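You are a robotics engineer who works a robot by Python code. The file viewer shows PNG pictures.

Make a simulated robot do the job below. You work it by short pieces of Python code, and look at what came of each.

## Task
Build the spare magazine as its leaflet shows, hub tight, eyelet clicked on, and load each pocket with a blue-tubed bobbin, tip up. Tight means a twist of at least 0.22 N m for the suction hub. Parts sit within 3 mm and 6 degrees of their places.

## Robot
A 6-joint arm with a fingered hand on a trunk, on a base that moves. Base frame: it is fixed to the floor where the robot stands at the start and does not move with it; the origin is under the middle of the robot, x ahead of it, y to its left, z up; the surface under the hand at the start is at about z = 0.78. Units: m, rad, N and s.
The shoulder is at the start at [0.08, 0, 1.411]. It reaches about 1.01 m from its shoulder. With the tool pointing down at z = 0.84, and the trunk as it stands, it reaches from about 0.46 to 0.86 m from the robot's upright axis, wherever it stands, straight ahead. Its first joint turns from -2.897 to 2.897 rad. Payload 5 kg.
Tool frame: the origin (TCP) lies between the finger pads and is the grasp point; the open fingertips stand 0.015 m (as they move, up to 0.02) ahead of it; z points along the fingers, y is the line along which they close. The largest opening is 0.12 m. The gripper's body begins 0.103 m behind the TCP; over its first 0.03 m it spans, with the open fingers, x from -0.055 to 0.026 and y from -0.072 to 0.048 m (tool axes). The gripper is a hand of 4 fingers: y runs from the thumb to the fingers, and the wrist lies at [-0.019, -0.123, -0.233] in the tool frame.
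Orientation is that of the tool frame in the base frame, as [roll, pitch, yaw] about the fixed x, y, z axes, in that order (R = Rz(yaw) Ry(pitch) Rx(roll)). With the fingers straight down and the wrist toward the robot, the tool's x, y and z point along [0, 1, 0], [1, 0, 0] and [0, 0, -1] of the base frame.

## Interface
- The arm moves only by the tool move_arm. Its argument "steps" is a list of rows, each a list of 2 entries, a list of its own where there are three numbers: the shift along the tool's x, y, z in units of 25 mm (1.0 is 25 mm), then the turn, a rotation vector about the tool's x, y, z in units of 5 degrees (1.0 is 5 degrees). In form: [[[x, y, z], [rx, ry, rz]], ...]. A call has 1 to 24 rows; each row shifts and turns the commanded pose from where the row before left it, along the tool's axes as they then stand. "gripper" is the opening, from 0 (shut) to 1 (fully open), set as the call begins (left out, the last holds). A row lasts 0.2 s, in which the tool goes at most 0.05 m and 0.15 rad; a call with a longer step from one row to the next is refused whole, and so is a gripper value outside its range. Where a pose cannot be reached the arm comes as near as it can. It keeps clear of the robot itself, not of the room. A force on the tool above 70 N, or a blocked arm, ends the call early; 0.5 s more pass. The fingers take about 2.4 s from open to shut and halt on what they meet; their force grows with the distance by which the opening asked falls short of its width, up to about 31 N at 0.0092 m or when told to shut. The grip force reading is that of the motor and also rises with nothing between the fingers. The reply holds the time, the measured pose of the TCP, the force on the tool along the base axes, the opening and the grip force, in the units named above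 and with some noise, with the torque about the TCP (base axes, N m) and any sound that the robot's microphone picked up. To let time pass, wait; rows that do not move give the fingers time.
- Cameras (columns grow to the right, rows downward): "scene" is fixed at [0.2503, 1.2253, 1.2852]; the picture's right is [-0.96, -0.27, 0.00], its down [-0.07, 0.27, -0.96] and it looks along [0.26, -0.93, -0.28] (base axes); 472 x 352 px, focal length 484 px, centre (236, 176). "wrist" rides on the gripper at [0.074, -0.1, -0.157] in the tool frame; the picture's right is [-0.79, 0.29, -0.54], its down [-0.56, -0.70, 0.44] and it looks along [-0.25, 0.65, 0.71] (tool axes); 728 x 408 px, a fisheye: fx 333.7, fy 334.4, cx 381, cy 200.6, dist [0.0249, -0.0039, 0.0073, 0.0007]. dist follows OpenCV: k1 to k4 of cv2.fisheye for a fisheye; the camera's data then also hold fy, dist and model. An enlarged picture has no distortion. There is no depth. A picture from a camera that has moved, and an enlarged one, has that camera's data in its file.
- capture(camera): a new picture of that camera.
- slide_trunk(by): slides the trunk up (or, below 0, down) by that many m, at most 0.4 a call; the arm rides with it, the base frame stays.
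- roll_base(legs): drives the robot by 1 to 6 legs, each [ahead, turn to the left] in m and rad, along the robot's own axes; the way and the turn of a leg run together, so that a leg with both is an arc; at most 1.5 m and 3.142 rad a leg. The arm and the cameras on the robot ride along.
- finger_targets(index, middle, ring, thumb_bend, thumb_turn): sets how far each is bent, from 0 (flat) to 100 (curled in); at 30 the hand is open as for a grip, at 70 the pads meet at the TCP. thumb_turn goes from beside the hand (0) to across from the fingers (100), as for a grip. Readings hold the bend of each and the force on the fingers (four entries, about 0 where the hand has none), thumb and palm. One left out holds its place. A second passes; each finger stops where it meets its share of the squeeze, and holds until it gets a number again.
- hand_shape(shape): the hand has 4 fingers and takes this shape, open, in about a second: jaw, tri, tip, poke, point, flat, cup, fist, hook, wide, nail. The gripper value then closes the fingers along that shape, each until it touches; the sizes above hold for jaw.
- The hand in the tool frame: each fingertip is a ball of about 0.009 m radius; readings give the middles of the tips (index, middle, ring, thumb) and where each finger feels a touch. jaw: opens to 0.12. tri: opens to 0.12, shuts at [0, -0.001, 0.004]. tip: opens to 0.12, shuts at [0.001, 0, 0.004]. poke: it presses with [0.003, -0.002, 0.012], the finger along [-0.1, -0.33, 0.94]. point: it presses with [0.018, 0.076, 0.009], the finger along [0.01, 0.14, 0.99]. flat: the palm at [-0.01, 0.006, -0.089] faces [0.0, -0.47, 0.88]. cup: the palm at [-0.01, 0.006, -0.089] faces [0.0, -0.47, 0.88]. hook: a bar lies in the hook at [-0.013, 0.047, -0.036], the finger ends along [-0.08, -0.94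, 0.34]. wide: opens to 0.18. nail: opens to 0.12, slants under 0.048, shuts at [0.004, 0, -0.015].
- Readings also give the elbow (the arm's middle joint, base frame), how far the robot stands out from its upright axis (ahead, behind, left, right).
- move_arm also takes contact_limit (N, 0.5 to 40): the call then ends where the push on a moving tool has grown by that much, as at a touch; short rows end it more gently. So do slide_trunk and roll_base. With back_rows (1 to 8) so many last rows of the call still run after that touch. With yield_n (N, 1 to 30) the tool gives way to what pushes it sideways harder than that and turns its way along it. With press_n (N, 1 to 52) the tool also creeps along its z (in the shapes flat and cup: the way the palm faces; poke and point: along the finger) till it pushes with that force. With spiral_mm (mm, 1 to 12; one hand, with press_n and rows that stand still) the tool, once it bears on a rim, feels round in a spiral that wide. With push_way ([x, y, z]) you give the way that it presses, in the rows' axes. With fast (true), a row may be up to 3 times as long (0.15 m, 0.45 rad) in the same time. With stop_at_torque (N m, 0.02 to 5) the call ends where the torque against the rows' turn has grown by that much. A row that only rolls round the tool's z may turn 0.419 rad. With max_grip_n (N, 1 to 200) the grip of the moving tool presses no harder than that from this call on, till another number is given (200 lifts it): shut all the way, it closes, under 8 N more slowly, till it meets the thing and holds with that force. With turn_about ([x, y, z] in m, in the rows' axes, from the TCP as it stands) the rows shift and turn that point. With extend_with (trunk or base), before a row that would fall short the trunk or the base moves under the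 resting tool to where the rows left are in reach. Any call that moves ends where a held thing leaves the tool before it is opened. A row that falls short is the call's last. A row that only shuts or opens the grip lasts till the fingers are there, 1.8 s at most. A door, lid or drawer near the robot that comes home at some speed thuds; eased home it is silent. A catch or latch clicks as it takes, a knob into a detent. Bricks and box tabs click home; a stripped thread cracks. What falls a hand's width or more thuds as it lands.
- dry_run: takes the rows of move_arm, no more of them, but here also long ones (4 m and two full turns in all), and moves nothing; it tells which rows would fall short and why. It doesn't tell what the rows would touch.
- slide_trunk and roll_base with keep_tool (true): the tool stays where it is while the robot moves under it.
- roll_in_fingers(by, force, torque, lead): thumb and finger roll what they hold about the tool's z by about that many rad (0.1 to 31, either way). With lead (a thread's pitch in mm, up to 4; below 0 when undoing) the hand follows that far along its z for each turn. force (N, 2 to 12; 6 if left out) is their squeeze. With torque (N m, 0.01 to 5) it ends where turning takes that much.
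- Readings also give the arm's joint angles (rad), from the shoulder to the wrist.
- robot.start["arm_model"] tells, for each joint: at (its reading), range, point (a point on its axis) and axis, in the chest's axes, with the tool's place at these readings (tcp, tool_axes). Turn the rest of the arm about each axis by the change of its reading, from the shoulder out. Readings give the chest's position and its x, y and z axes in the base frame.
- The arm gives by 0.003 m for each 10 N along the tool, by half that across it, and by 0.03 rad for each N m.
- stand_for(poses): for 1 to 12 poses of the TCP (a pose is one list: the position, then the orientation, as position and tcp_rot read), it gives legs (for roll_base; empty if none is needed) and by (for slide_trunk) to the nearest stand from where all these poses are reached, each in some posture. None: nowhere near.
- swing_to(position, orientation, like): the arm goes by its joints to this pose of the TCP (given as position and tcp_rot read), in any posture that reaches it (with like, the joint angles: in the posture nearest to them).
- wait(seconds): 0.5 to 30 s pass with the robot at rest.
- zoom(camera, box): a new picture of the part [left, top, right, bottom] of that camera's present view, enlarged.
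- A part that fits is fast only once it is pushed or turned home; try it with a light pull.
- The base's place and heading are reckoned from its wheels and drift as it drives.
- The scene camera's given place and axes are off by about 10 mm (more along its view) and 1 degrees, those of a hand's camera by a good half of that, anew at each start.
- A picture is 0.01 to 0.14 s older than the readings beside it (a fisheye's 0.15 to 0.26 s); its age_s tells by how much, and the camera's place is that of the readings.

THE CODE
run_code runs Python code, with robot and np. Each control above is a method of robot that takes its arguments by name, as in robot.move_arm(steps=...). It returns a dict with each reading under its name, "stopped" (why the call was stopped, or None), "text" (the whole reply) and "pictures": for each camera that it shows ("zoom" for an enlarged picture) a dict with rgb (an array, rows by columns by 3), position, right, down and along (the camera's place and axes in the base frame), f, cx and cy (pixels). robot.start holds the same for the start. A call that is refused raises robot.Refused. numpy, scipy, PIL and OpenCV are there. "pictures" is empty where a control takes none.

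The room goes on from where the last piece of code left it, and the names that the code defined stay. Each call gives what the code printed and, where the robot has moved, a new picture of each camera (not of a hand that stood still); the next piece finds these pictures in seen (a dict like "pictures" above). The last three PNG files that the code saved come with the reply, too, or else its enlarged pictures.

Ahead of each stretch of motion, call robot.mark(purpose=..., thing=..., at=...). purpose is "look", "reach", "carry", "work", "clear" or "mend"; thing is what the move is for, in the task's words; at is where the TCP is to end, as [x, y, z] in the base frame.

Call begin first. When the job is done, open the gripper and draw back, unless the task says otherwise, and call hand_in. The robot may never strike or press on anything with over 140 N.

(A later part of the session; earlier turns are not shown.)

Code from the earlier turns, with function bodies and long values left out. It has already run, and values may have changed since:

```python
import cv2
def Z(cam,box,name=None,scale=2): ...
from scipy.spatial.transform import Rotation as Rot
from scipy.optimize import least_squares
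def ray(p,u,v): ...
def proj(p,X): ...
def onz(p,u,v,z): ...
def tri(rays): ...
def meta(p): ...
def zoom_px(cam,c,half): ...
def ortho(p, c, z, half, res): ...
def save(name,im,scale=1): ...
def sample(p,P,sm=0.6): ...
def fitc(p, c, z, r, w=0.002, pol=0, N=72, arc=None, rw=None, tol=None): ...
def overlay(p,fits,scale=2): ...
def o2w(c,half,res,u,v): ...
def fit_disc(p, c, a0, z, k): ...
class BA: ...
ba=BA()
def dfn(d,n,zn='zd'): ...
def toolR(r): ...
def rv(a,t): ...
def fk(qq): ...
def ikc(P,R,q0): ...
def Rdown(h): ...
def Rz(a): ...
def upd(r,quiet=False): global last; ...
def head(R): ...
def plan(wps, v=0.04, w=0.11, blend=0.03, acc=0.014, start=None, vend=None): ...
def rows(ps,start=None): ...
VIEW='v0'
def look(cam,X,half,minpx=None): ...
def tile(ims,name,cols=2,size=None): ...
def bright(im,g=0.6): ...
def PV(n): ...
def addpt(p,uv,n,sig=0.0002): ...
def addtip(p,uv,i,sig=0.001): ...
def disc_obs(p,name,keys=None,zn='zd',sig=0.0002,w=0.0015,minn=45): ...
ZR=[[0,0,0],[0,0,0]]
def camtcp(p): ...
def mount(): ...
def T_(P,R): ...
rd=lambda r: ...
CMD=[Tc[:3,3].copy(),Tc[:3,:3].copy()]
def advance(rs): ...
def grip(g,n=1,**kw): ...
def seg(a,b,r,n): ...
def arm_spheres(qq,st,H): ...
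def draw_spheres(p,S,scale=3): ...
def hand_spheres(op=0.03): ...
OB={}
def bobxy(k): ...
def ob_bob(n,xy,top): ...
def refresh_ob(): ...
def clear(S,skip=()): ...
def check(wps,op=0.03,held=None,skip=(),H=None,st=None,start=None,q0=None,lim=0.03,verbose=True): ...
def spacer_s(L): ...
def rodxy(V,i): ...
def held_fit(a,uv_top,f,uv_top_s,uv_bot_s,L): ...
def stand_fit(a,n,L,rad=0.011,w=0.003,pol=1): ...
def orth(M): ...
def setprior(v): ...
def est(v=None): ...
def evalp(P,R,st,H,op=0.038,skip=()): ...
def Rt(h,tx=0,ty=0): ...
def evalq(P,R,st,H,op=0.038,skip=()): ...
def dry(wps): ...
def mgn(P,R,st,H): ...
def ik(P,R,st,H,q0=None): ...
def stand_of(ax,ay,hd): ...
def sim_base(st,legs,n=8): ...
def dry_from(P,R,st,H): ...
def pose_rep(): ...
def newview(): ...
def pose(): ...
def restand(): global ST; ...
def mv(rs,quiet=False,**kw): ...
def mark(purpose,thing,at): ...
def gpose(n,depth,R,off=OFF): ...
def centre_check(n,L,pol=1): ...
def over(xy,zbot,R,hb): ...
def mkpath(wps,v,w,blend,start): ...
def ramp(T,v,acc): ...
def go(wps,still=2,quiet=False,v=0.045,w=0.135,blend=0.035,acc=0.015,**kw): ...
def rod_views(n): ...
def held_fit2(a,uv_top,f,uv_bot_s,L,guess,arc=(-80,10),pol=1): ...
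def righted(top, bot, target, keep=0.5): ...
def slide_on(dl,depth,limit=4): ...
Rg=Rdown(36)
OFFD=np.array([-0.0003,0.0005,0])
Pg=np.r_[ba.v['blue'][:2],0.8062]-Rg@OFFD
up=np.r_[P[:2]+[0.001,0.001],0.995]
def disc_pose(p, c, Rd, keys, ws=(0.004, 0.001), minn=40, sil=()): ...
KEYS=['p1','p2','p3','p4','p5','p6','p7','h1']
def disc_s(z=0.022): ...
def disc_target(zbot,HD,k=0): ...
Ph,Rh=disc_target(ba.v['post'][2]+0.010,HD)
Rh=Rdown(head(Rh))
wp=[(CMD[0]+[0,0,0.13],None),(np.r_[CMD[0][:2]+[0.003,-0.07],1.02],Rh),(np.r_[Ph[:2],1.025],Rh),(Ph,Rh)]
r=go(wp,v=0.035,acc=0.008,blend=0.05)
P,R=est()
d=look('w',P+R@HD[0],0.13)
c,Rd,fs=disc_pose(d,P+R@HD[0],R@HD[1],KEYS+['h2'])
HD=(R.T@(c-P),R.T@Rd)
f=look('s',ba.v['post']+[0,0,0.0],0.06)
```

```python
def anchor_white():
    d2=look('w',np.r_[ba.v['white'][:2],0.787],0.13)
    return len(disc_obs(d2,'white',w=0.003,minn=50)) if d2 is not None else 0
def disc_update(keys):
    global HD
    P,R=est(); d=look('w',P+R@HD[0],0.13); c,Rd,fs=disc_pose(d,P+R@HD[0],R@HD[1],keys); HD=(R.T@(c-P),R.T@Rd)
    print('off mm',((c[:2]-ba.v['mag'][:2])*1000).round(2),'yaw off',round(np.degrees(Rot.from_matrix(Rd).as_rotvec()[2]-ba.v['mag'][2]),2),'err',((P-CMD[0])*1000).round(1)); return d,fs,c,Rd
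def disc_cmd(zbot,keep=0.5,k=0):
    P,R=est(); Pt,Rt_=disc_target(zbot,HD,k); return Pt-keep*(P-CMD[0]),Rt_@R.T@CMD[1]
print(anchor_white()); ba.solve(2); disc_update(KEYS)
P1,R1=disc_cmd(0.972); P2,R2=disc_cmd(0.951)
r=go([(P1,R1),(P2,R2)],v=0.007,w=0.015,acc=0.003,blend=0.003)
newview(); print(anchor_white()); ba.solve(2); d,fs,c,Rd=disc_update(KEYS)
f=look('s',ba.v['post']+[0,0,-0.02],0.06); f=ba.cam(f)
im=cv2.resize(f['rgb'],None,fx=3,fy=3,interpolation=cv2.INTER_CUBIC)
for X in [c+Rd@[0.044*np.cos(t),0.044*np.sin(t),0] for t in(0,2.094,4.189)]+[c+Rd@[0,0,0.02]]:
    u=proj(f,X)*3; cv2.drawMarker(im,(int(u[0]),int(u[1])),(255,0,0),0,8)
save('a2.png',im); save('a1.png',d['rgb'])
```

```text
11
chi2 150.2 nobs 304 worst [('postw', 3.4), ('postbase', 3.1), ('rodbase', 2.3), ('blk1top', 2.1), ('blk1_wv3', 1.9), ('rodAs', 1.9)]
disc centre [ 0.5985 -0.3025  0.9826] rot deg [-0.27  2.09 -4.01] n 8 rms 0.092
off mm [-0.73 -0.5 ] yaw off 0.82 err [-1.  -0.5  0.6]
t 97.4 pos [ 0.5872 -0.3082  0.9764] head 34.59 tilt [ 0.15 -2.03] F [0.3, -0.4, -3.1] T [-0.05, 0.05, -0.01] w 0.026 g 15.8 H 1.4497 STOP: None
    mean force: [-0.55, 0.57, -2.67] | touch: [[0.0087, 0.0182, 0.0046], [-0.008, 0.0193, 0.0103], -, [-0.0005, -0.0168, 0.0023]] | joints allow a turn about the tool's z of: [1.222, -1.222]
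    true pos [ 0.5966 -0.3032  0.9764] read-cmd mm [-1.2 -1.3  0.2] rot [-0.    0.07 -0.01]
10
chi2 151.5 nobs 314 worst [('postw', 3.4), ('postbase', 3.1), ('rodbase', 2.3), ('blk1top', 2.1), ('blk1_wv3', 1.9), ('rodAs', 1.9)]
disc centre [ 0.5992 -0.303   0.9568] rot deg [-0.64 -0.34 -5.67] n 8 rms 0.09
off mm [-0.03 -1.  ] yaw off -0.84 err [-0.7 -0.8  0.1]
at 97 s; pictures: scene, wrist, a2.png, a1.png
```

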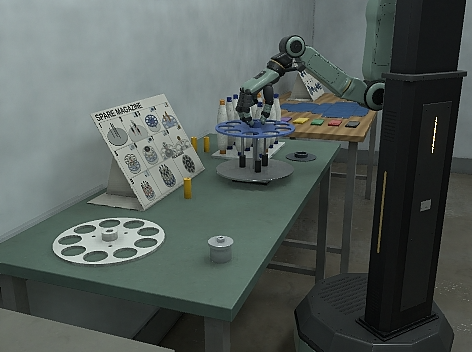

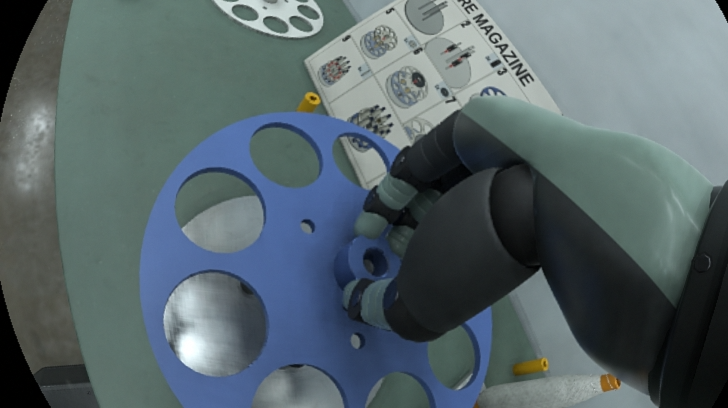

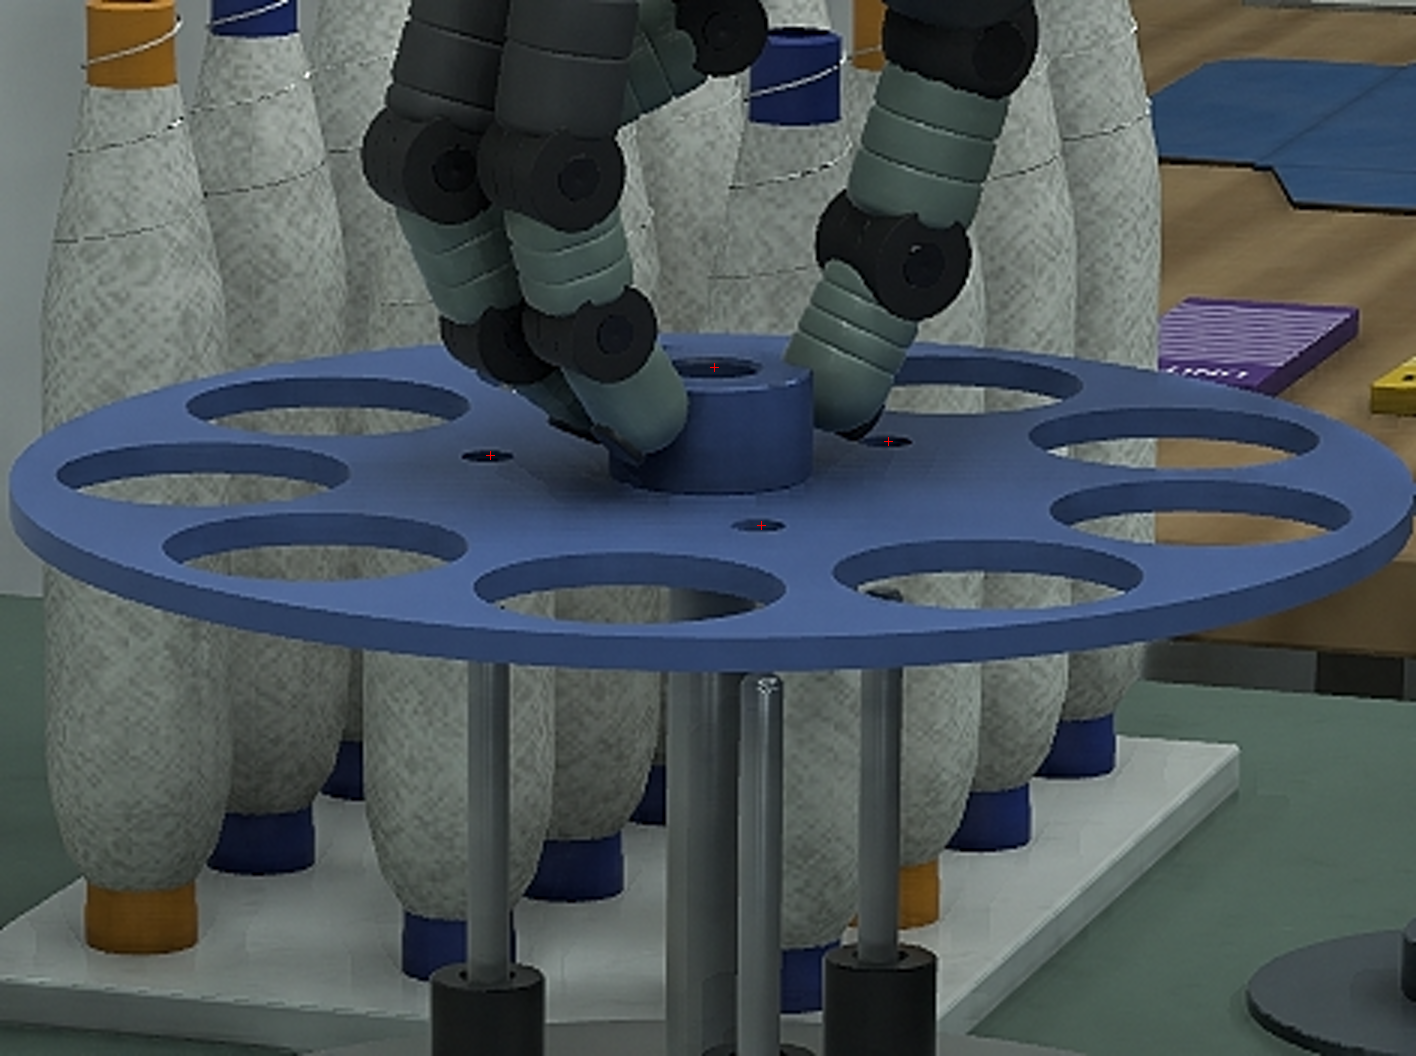

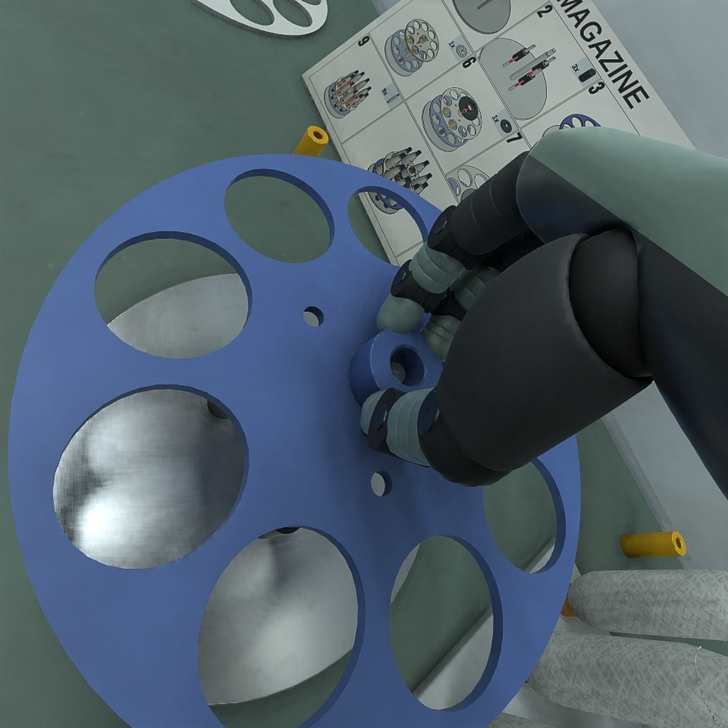

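```python
P1,R1=disc_cmd(0.948,keep=0.7); P2,R2=disc_cmd(0.903,keep=0.7)
r=go([(P1,R1),(P2,R2)],v=0.004,w=0.01,acc=0.002,blend=0.001,still=0,contact_limit=4)
print(r['fingertips'],r['finger forces'])
newview(); P,R=est(); print('disc top est',P+R@HD[0])
f=look('s',ba.v['post']+[0,0,-0.05],0.075); save('a2.png',f['rgb'],3)
```

```text
t 100.9 pos [ 0.5885 -0.3073  0.929 ] head 35.61 tilt [ 0.63 -1.77] F [-0.4, -0.8, -2.6] T [0.03, -0.03, 0.02] w 0.026 g 16.2 H 1.4497 STOP: None
    touch: [[0.0086, 0.0183, 0.0034], [-0.0074, 0.0184, 0.0092], -, [-0.0004, -0.0174, 0.0036]] | joints allow a turn about the tool's z of: [1.396, -1.396]
    true pos [ 0.598  -0.3023  0.929 ] read-cmd mm [ 0.2 -0.9  0.5] rot [-0.2   0.01  0.18]
[[0.0113, 0.0203, 0.0043], [-0.011, 0.0223, 0.0053], [-0.0329, -0.0051, -0.0776], [0.0006, -0.0221, 0.0026]] [5.0, 10.5, 0.0, 0.0, 14.2, 0.0]
disc top est [ 0.6    -0.3018  0.9088]
at 101 s; pictures: scene, wrist, a2.png
```

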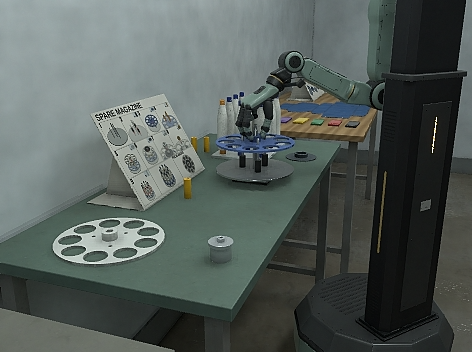

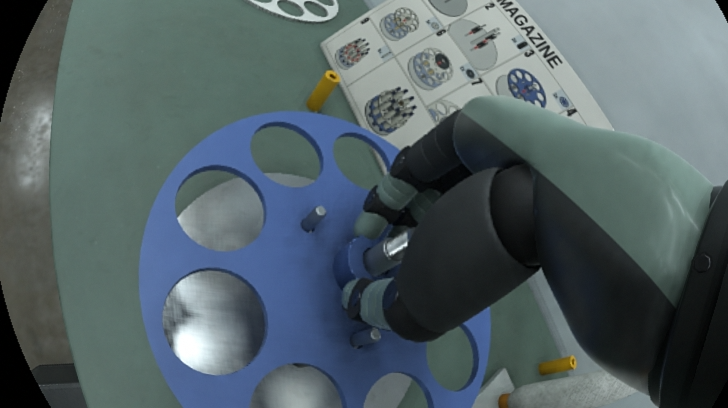

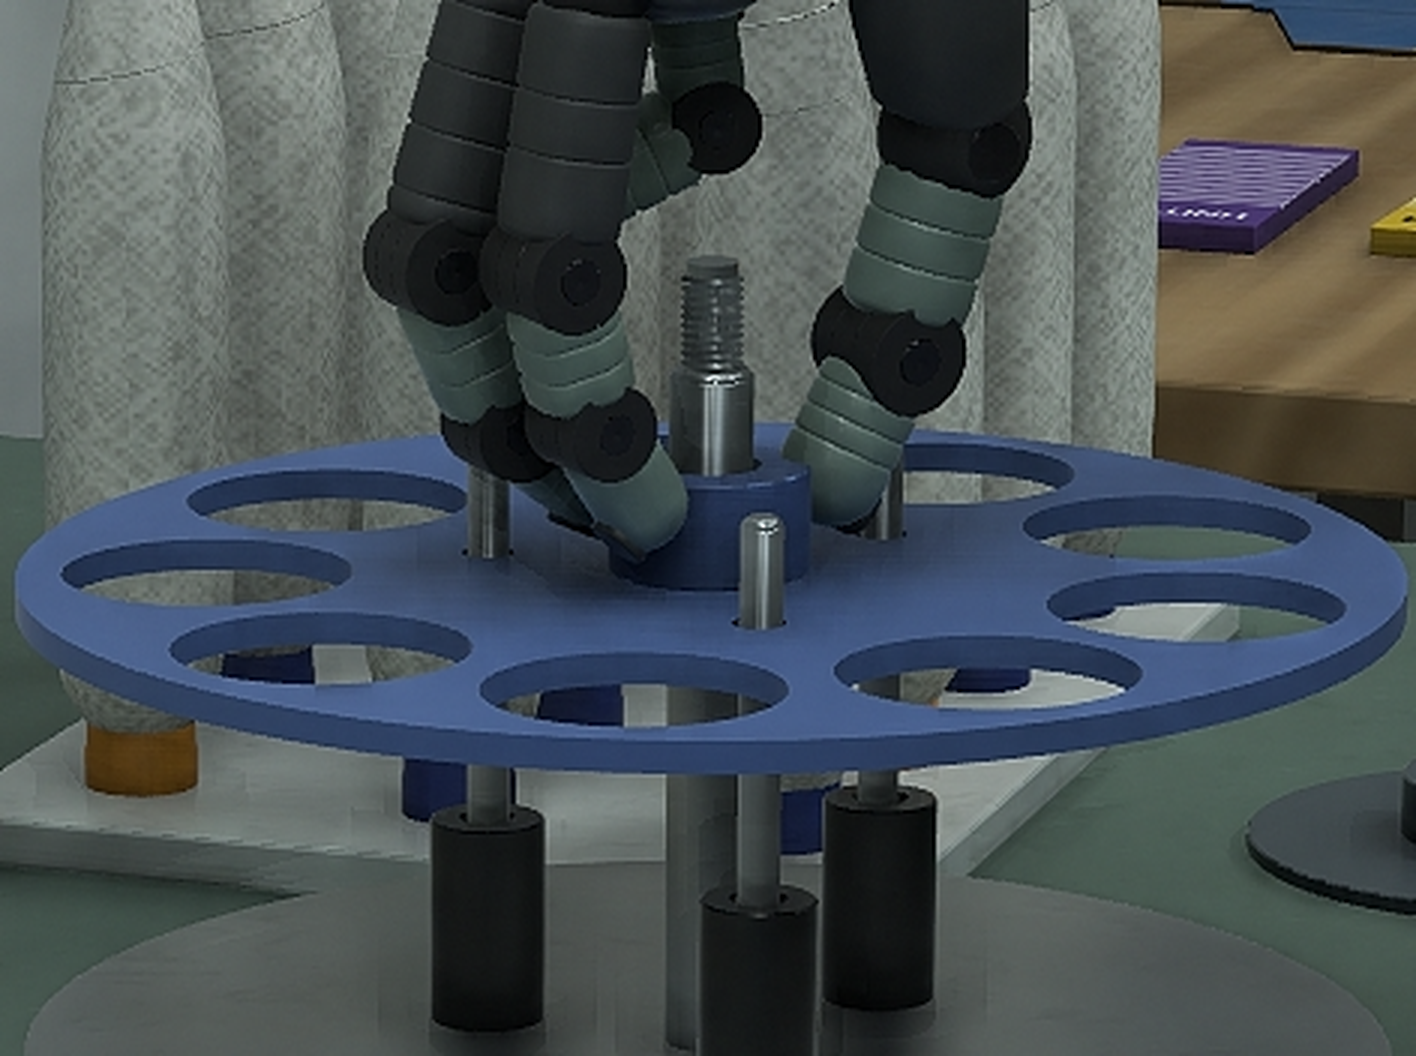

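```python
a=look('w',CMD[0]+[0,-0.005,0.01],0.055); save('a1.png',bright(a['rgb']),1.6)
P,R=pose()
for n in('rodA','rodB','rodC','post'): print(n,(R.T@(ba.v[n]-P)*1000).round(1))
for dz in(0,0.01,0.02,0.025):
    s=hand_spheres(0.03); s[:,:3]=s[:,:3]@R.T+P-[0,0,dz]; cc=clear(s); print(dz,{k:round(cc[k]*1000,1) for k in('rodA','rodB','rodC','post')})
```

```text
rodA [-29.4  34.4   2.1]
rodB [42.7  9.7  0.7]
rodC [-14.7 -40.4  -0.4]
post [ -0.8   2.4 -37.6]
0 {'rodA': np.float64(4.6), 'rodB': np.float64(19.4), 'rodC': np.float64(5.5), 'post': np.float64(6.0)}
0.01 {'rodA': np.float64(2.9), 'rodB': np.float64(19.4), 'rodC': np.float64(2.8), 'post': np.float64(6.0)}
0.02 {'rodA': np.float64(2.2), 'rodB': np.float64(19.4), 'rodC': np.float64(-1.1), 'post': np.float64(6.0)}
0.025 {'rodA': np.float64(2.2), 'rodB': np.float64(19.4), 'rodC': np.float64(-1.2), 'post': np.float64(6.0)}
at 101 s; pictures: a1.png
```

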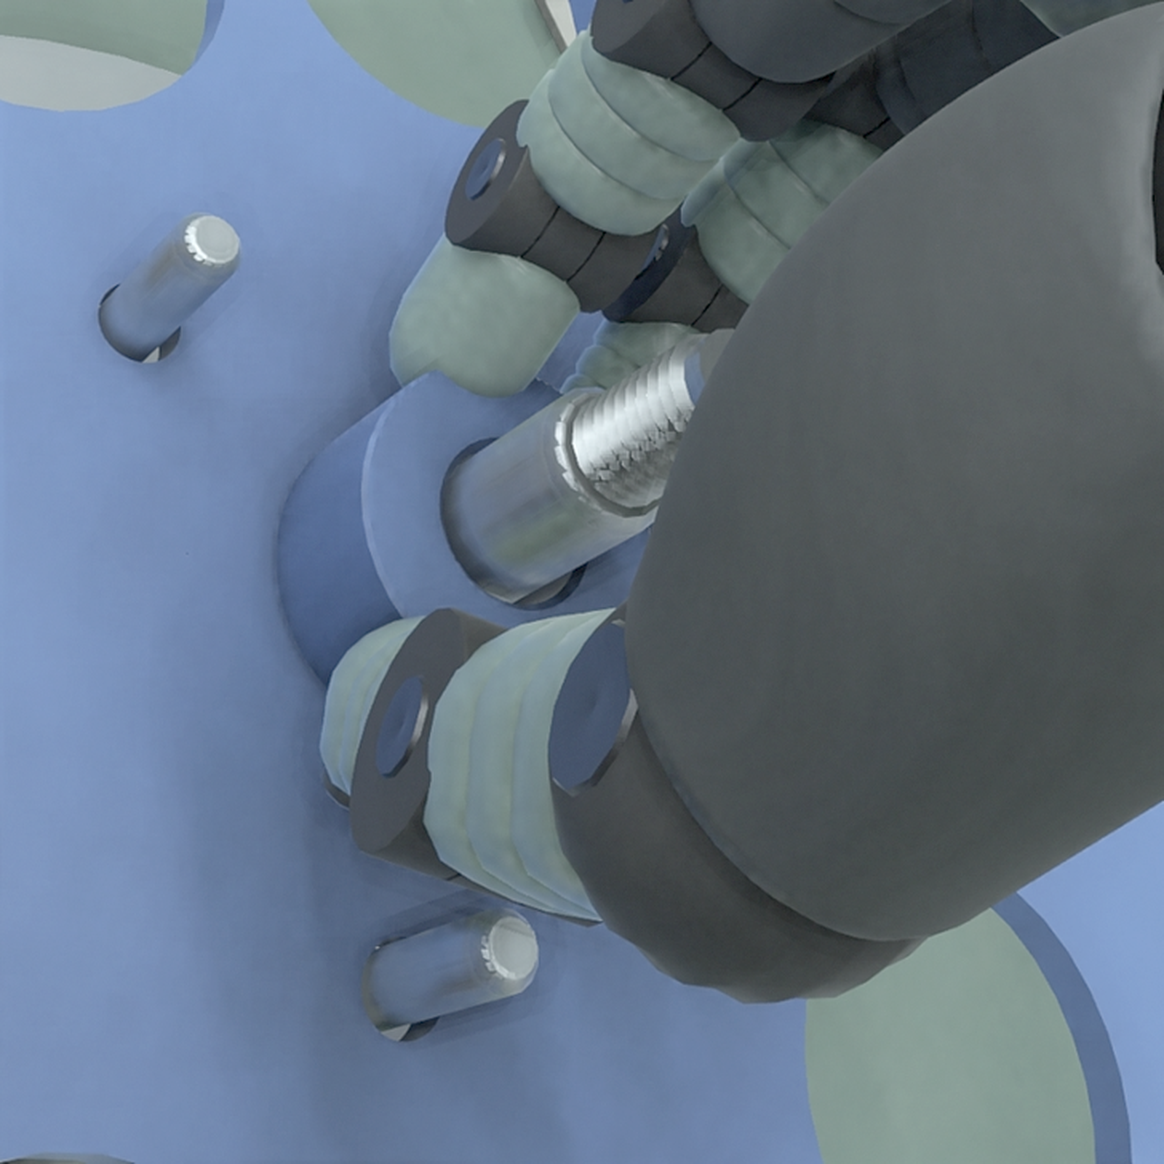

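```python
mark('clear','blue disc',np.r_[CMD[0][:2],1.0])
r=grip(0.35,3); print(r['fingertips'])
newview()
f=look('s',[0.6,-0.3,0.87],0.09); save('a2.png',f['rgb'],3)
d=look('w',np.r_[ba.v['mag'][:2],0.862],0.13); c,Rd,fs=disc_pose(d,np.r_[ba.v['mag'][:2],0.862],Rz(ba.v['mag'][2]),['p1','p2','p3','p4','p5','p6','p7'])
```

```text
t 102.5 pos [ 0.5887 -0.3072  0.9288] head 35.55 tilt [ 0.7  -1.87] F [0.5, 0.2, 0.7] T [0.01, 0.06, -0.02] w 0.0425 g 0.0 H 1.4497 STOP: None
    mean force: [0.12, 0.21, -0.79] | joints allow a turn about the tool's z of: [1.396, -1.396]
    true pos [ 0.5982 -0.3022  0.9288] read-cmd mm [ 0.4 -0.8  0.3] rot [-0.13 -0.08  0.12]
[[0.0111, 0.0296, 0.0038], [-0.0114, 0.0297, 0.0043], [-0.0331, -0.0089, -0.0644], [-0.0002, -0.031, 0.0033]]
disc centre [ 0.5998 -0.3014  0.8629] rot deg [ 0.    0.04 -4.96] n 7 rms 0.084
at 103 s; pictures: scene, wrist, a2.png
```

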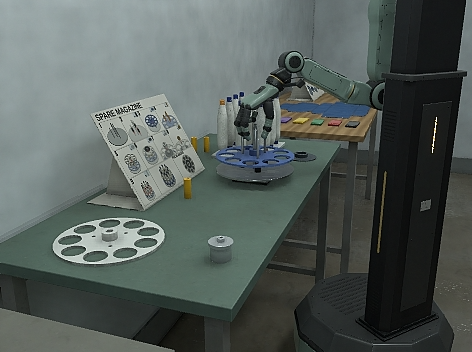

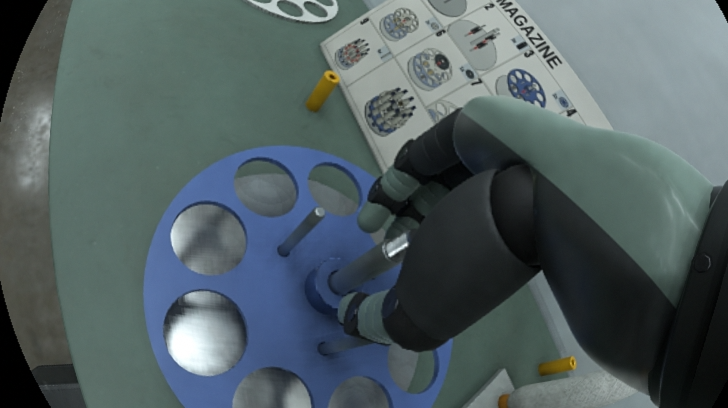

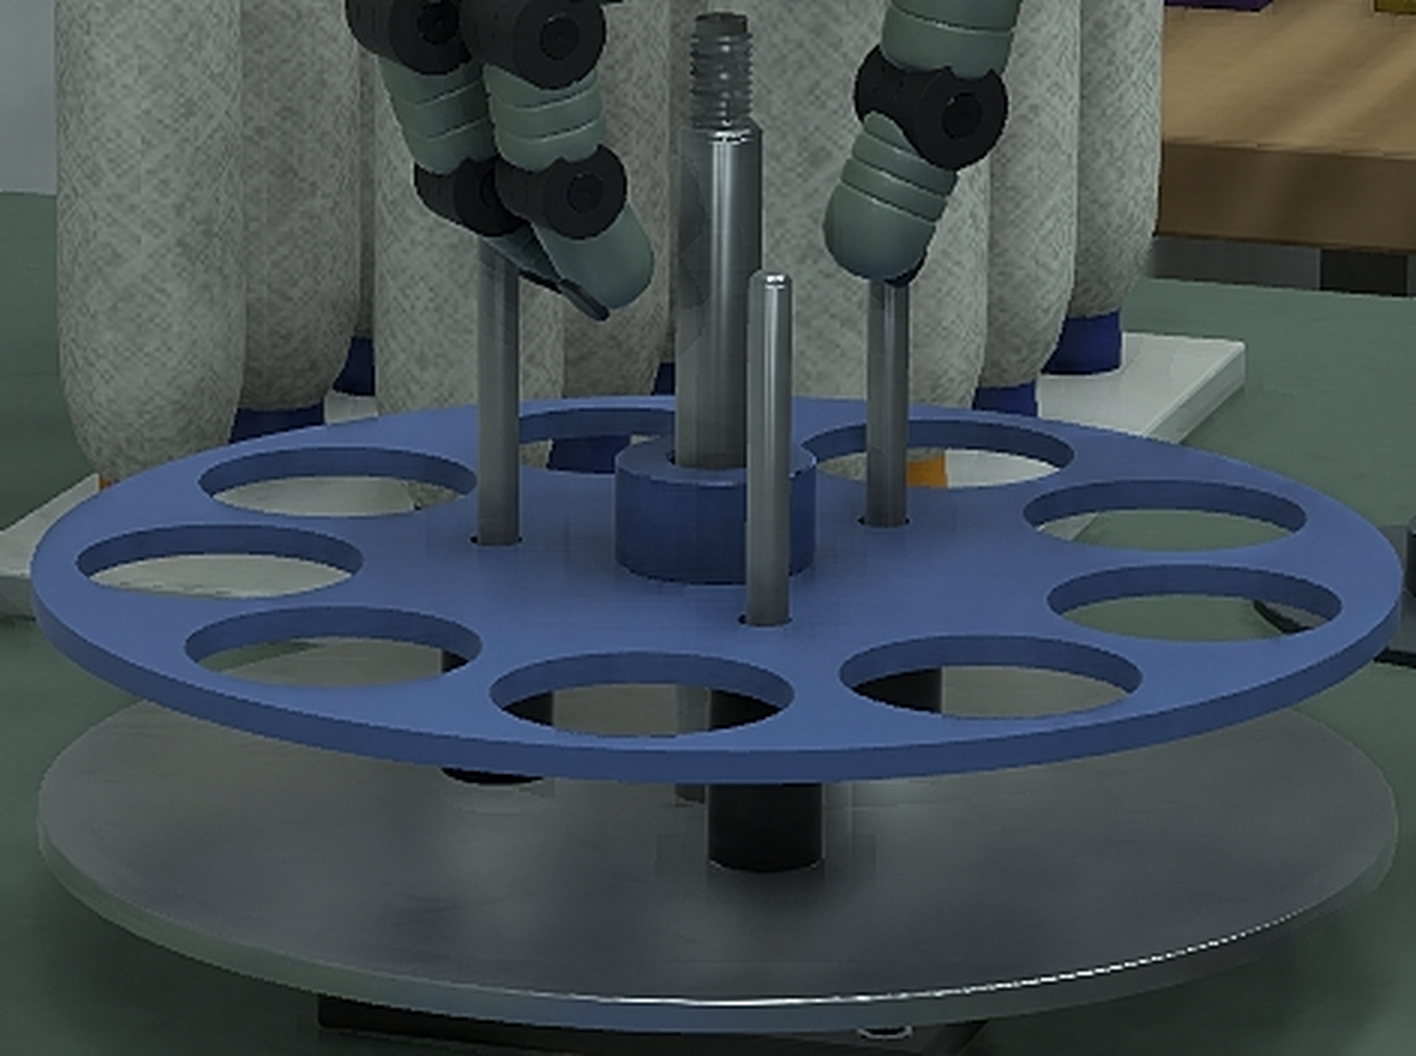

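```python
OB['bluedisc']=[(*ba.v['mag'][:2],0.856,0.863,0.13),(*ba.v['mag'][:2],0.86,0.883,0.019)]
Rg=Rdown(50); OFF=np.array([-0.0007,-0.0003,0.004]); Pg=gpose('yel1',0.016,Rg)
up=np.r_[CMD[0][:2],1.0]
wp=[(up,None),(Pg+[-0.02,-0.03,0.13],Rg),(Pg+[0,0,0.05],Rg),(Pg,Rg)]
qq,best,e,mg=check(wp,0.04)
mark('reach','yellow spacer',Pg)
r=go(wp,acc=0.012,blend=0.025)
newview(); a,fb,fh,rel=centre_check('yel1',0.06,pol=0)
save('a1.png',overlay(a,[fb,fh],1))
```

```text
ik err 0.0000 margin 0.29 q_end [-1.46  0.54  0.    0.97  0.16 -0.88 -0.26] {'rodA': 4, 'rodC': 6, 'yel1': 7, 'post': 11, 'rodB': 22}
t 105.8 pos [ 0.7428 -0.0724  0.8286] head 49.17 tilt [ 0.03 -0.02] F [-0.7, 0.4, -0.4] T [0.01, 0.02, 0.0] w 0.0425 g 0.1 H 1.4497 STOP: None
    mean force: [0.66, 0.19, -0.19] | joints allow a turn about the tool's z of: [1.222, -0.698]
    true pos [ 0.7495 -0.0656  0.8286] read-cmd mm [ 0.4 -0.6 -0.1] rot [ 0.03 -0.02 -0.15]
bottom [ 0.7506 -0.0646] 0.01098 top [ 0.7499 -0.0648] 0.01093 model [ 0.7499 -0.0656  0.8407]
axis in tool [-0.5  1.5  4. ] contact below top 16.3 est-cmd [-0.1 -0.5 -0.3]
at 106 s; pictures: scene, wrist, a1.png
```

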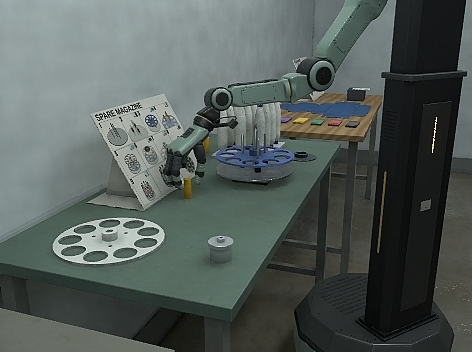

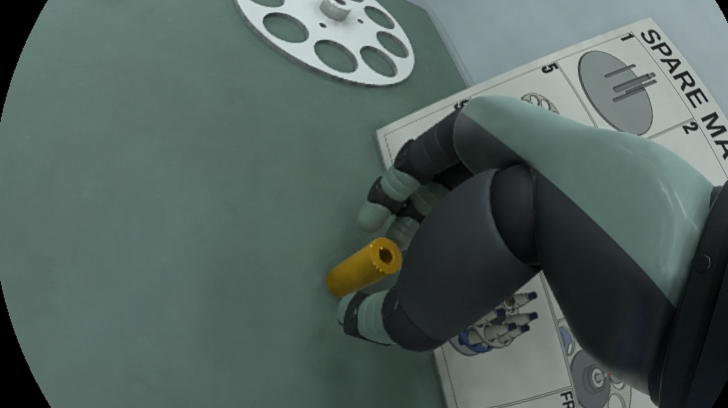

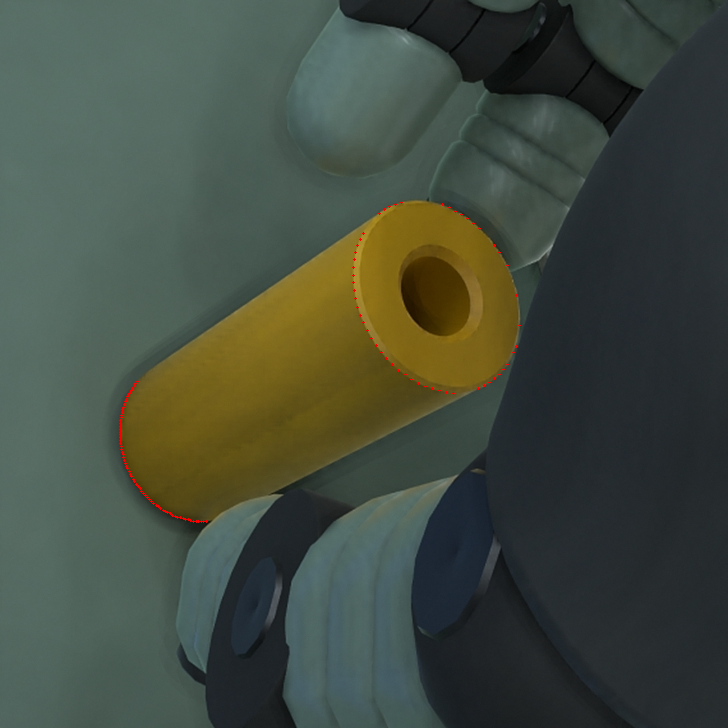

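```python
r=grip(0.0,6,max_grip_n=7.5); print(r['fingertips'])
del OB['yel1']
RB=Rdown(72); rB=ba.v['rodB']; HB=np.array([-0.0005,0.0003,0.0477]); hB=over(rB,rB[2]+0.009,RB,HB)
wp=[(CMD[0]+[0,0,0.09],None),(np.r_[hB[:2]+[0.06,0.07],1.012],Rdown(68)),(np.r_[hB[:2],1.012],RB),(hB,RB)]
qq,best,e,mg=check(wp,0.013,spacer_s(0.06)); check(wp+[(hB-[0,0,0.076],RB)],0.033)
mark('carry','yellow spacer',hB-[0,0,0.075])
r=go(wp,acc=0.012,blend=0.025)
def yellow_scene(f,bot,r=0.011):
    f=ba.cam(f); im=f['rgb'].astype(float); yv=(im[...,0]+im[...,1])/2-im[...,2]; u=proj(f,bot); k=f['f']/np.linalg.norm(bot-f['position'])
    x0,x1=int(u[0]-2*r*k),int(u[0]+2*r*k); cs_=[]
    top=np.percentile(yv[int(u[1]-0.012*k):int(u[1]-0.007*k),x0:x1],80); bg=5; m=np.clip((yv-bg-0.2*top)/(0.35*top),0,1)
    for y in range(int(u[1]-0.022*k),int(u[1]-0.005*k)):
        w=m[y,x0:x1]; 
        if abs(w.sum()/k-2*r)<0.0015: cs_.append((y+0.5,(w*(np.arange(x0,x1)+0.5)).sum()/w.sum()))
    cs_=np.array(cs_); pf=np.polyfit(cs_[:,0],cs_[:,1],1); xc=int(np.polyval(pf,u[1])); y0=int(u[1]-0.006*k)
    low=y0+m[y0:int(u[1]+0.008*k),xc-2:xc+3].sum(0).mean(); el=np.arcsin((f['position'][2]-bot[2])/np.linalg.norm(bot-f['position'])); v=low-r*np.sin(el)*k
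    print('scene rows',len(cs_),'slope',round(np.degrees(pf[0]),2),'uv*3',np.round([np.polyval(pf,v)*3,v*3],1)); return (np.polyval(pf,v),v)
newview(); a,b,f=rod_views('rodB'); P,R=est(); uvb=yellow_scene(f,P+R@HB); print('pred top',proj(a,P+R@(HB-[0,0,0.0597])))
```

```text
t 108.4 pos [ 0.7427 -0.0725  0.8287] head 49.06 tilt [-0.03  0.02] F [-0.3, -0.4, 0.3] T [0.02, 0.02, -0.03] w 0.0119 g 6.3 H 1.4497 STOP: None
    mean force: [-0.06, 0.0, 0.11] | touch: [[0.0067, 0.0096, 0.0046], [-0.0054, 0.0092, 0.0042], -, [0.0001, -0.0113, 0.0045]] | joints allow a turn about the tool's z of: [1.222, -0.698]
    true pos [ 0.7494 -0.0657  0.8287] read-cmd mm [ 0.3 -0.7 -0. ] rot [-0.03  0.02 -0.26]
[[0.0111, 0.0151, 0.0051], [-0.0108, 0.0135, 0.0052], [-0.0326, -0.0078, -0.0752], [0.0, -0.0187, 0.0043]]
ik err 0.0001 margin 0.22 q_end [-1.2   0.07  0.    2.15  0.47 -1.73 -0.65] {'rodB': 8, 'table': 9, 'post': 20}
ik err 0.0001 margin 0.22 q_end [-1.2  -0.01  0.    1.99  0.46 -1.52 -0.75] {'post': 7, 'rodB': 11, 'bluedisc': 15, 'rodC': 24}
t 111.5 pos [ 0.5697 -0.2712  0.9862] head 71.29 tilt [-0.01  0.07] F [-0.8, -0.5, -0.2] T [-0.01, 0.04, 0.0] w 0.0134 g 7.5 H 1.4497 STOP: None
    mean force: [0.14, -0.03, -0.46] | touch: [[0.0071, 0.0095, 0.0048], [-0.007, 0.0085, 0.0044], -, [-0.0001, -0.0113, 0.0033]] | joints allow a turn about the tool's z of: [1.745, -0.524]
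    true pos [ 0.5787 -0.2664  0.9862] read-cmd mm [-1.2 -4.2  1.2] rot [-0.01  0.07 -0.03]
post [528. 627.] [1213.  358.] [660. 422.]
rodA [625. 723.] [1271.  416.] [435. 608.]
rodB [303. 381.] [1076.  209.] [709. 678.]
rodC [198. 943.] [1012.  550.] [830. 592.]
scene rows 31 slope -0.07 uv*3 [729.5 621.2]
pred top [539.9272 256.2576]
at 112 s; pictures: scene, wrist, a1.png, a3.png
```

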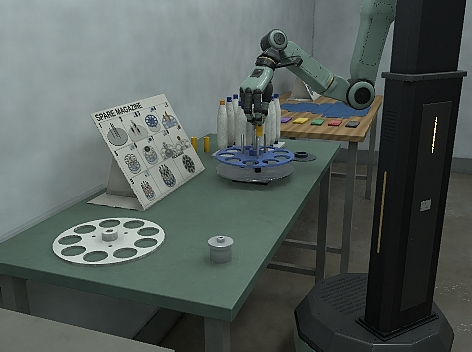

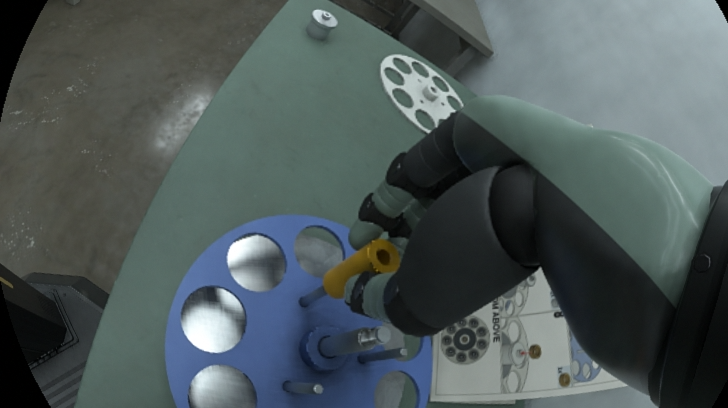

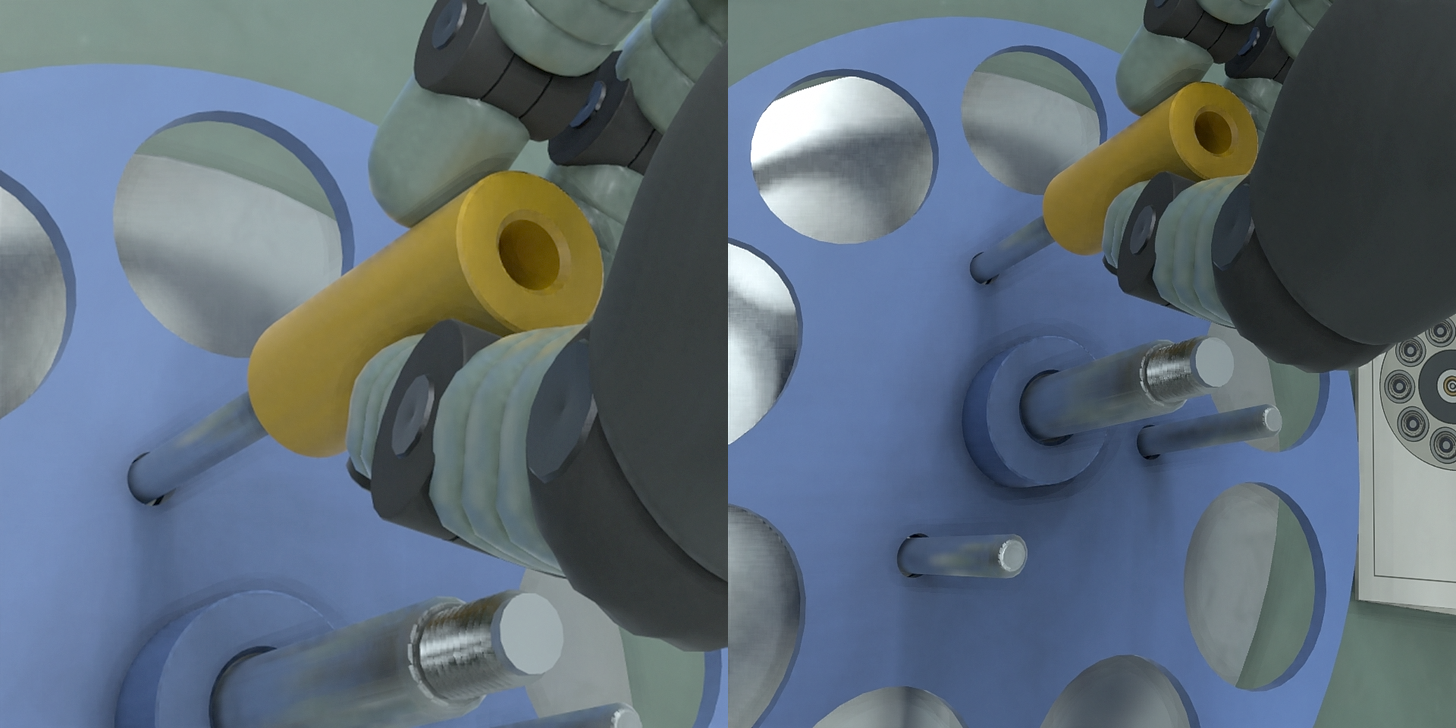

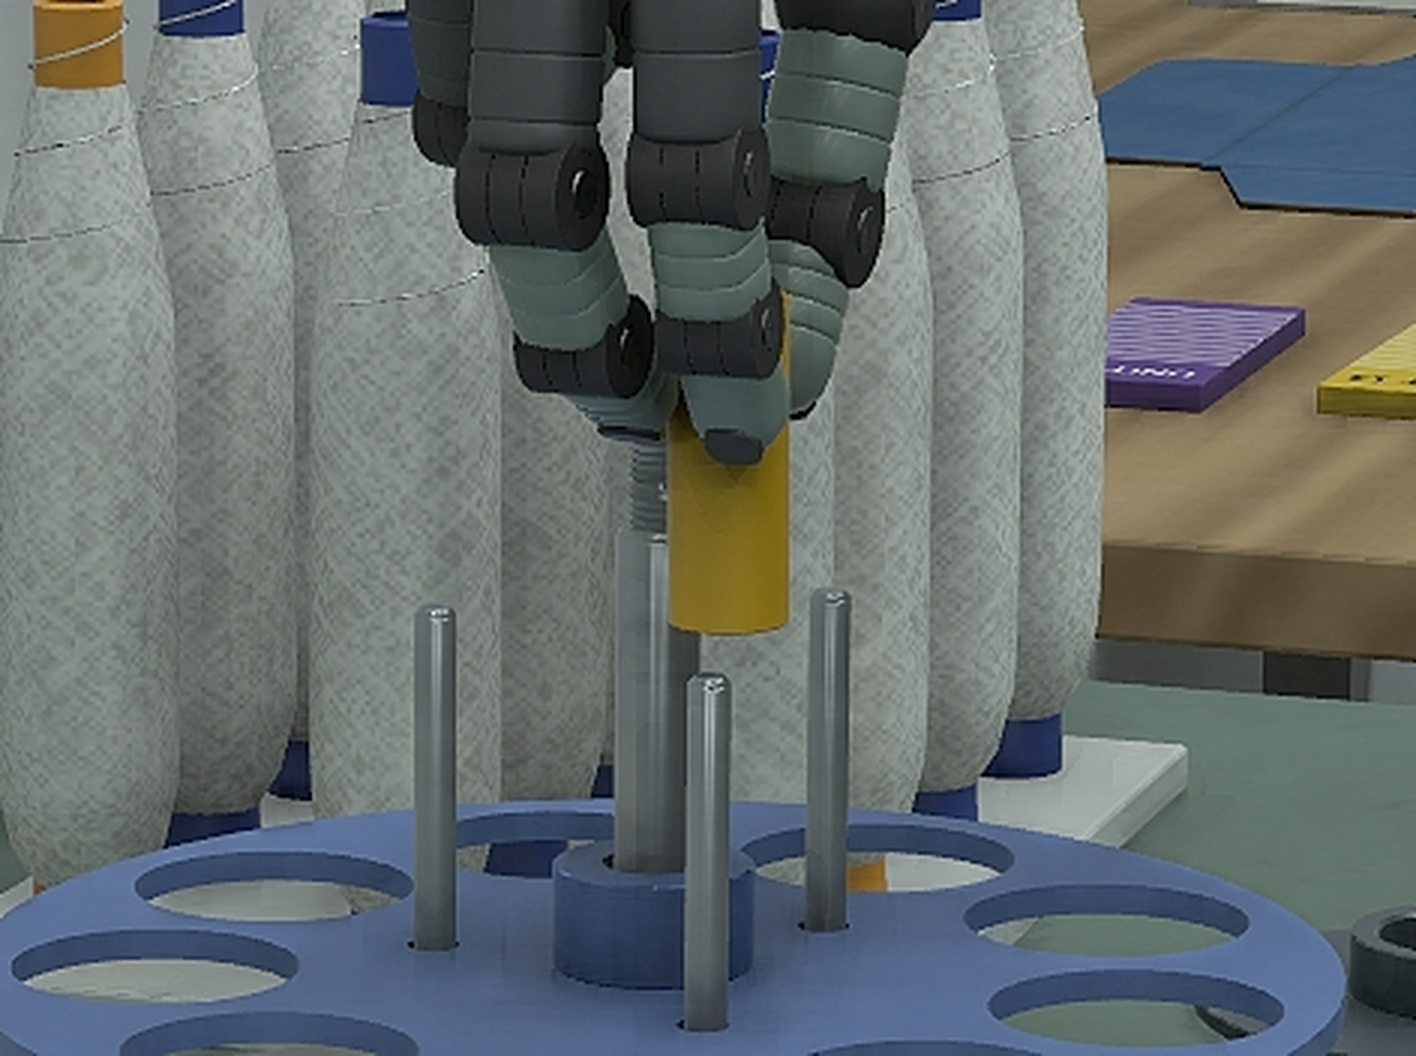

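```python
ba.var('blue2',[0.5998,-0.3014,np.radians(-4.96)]); ba.var('zd2',[0.8625])
def anchor_blue2(keys=None):
    d=look('w',np.r_[ba.v['mag'][:2],0.8625],0.13); return len(disc_obs(d,'blue2',keys=keys or ['p%d'%i for i in range(9)],zn='zd2',w=0.003,minn=55,sig=0.00025))
addpt(a,(531,634),'post',0.00015); addpt(b,(1272-728,419),'rodA'); addpt(b,(1012-728,554),'rodC')
print(anchor_blue2(),anchor_white()); ba.solve(3); ba.show('blue2','zd2',VIEW)
def top_auto(a,guess,r=0.0056):
    ft_=fitc(ba.cam(a),guess,guess[2],0.0109,w=0.004,rw=0.0003); return proj(ba.cam(a),np.r_[ft_['c'],ft_['z']]),ft_
P,R=est(); uvt,ft_=top_auto(a,P+R@(HB-[0,0,0.0597])); print(uvt)
top,bot,fb=held_fit2(a,uvt,f,uvb,0.06,P+R@HB,arc=(-70,55),pol=0)
print('left',(ba.v['rodB']-bot)*1000)
Pn,Rn,HB=righted(top,bot,ba.v['rodB']+[0,0,0.004])
save('a1.png',overlay(a,[fb,ft_],1))
r=go([(Pn,Rn)],v=0.004,w=0.025,acc=0.002)
def remeasure(n,arc=(-70,55),show=True):
    global HB
    newview(); print('anchors',anchor_blue2()); ba.solve(2); P,R=est(); X=ba.v[n]
    a=look('w',X+[0,0,0.03],0.05); f=look('s',X+[0,0,0.028],0.06); uvb=yellow_scene(f,P+R@HB)
    uvt,ft_=top_auto(a,P+R@HB+[0,0,0.0597]); top,bot,fb=held_fit2(a,uvt,f,uvb,0.06,P+R@HB,arc=arc,pol=0)
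    HB=R.T@(bot-P); dl=ba.v[n]-bot; print('left',(dl*1000).round(2),'err',((P-CMD[0])*1000).round(1))
    tile([overlay(a,[fb,ft_],1),cv2.resize(f['rgb'],None,fx=2,fy=2,interpolation=cv2.INTER_CUBIC)[:,108:836]],'a2.png')
    return top,bot,dl
top,bot,dl=remeasure('rodB')
```

```text
4 8
chi2 157.9 nobs 329 worst [('postw', 3.4), ('postbase', 3.1), ('rodbase', 2.3), ('blk1top', 2.2), ('rodC_wv16', 1.9), ('blk1_wv3', 1.9)]
blue2 [ 0.5993 -0.3025 -0.0868] +- [0.0004 0.0003 0.0015]
zd2 [0.8637] +- [0.001]
v24 [-0.0002 -0.0002 -0.0005  0.0003 -0.0016  0.    ] +- [0.0003 0.0002 0.0003 0.0005 0.0007 0.0005]
[531.67   253.0471]
bot [ 0.5777 -0.2652  0.9381] [np.float64(0.1), np.float64(0.1)] r 0.01101 top-bot mm [ 0.5  0.5 59.8]
left [ 2.871   3.0089 -9.9109]
tilt deg 0.63 shift [ 1.8  1.2 -5.3] err [-1.3 -2.8  1.2]
t 113.0 pos [ 0.5712 -0.2667  0.9806] head 71.29 tilt [ 0.19 -0.43] F [-0.4, 0.1, 0.2] T [0.03, -0.01, -0.02] w 0.0115 g 7.6 H 1.4497 STOP: None
    mean force: [0.07, -0.19, -0.1] | touch: [[0.0071, 0.0092, 0.0051], [-0.0066, 0.008, 0.0034], -, [0.0003, -0.0109, 0.0042]] | joints allow a turn about the tool's z of: [1.745, -0.698]
    true pos [ 0.5801 -0.2618  0.9806] read-cmd mm [-1.7 -0.8  0.9] rot [-0.23  0.03 -0.05]
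anchors 4
chi2 161.9 nobs 333 worst [('postw', 3.4), ('postbase', 3.1), ('rodbase', 2.3), ('blk1top', 2.1), ('blk1_wv3', 1.9), ('rodAs', 1.9)]
scene rows 31 slope -1.06 uv*3 [708.4 651. ]
bot [ 0.5807 -0.2626  0.9329] [np.float64(0.1), np.float64(0.1)] r 0.01097 top-bot mm [-0.3 -0.7 59.8]
left [-0.2   0.44 -4.67] err [-1.  -1.8  1.3]
at 113 s; pictures: scene, wrist, a1.png, a2.png
```

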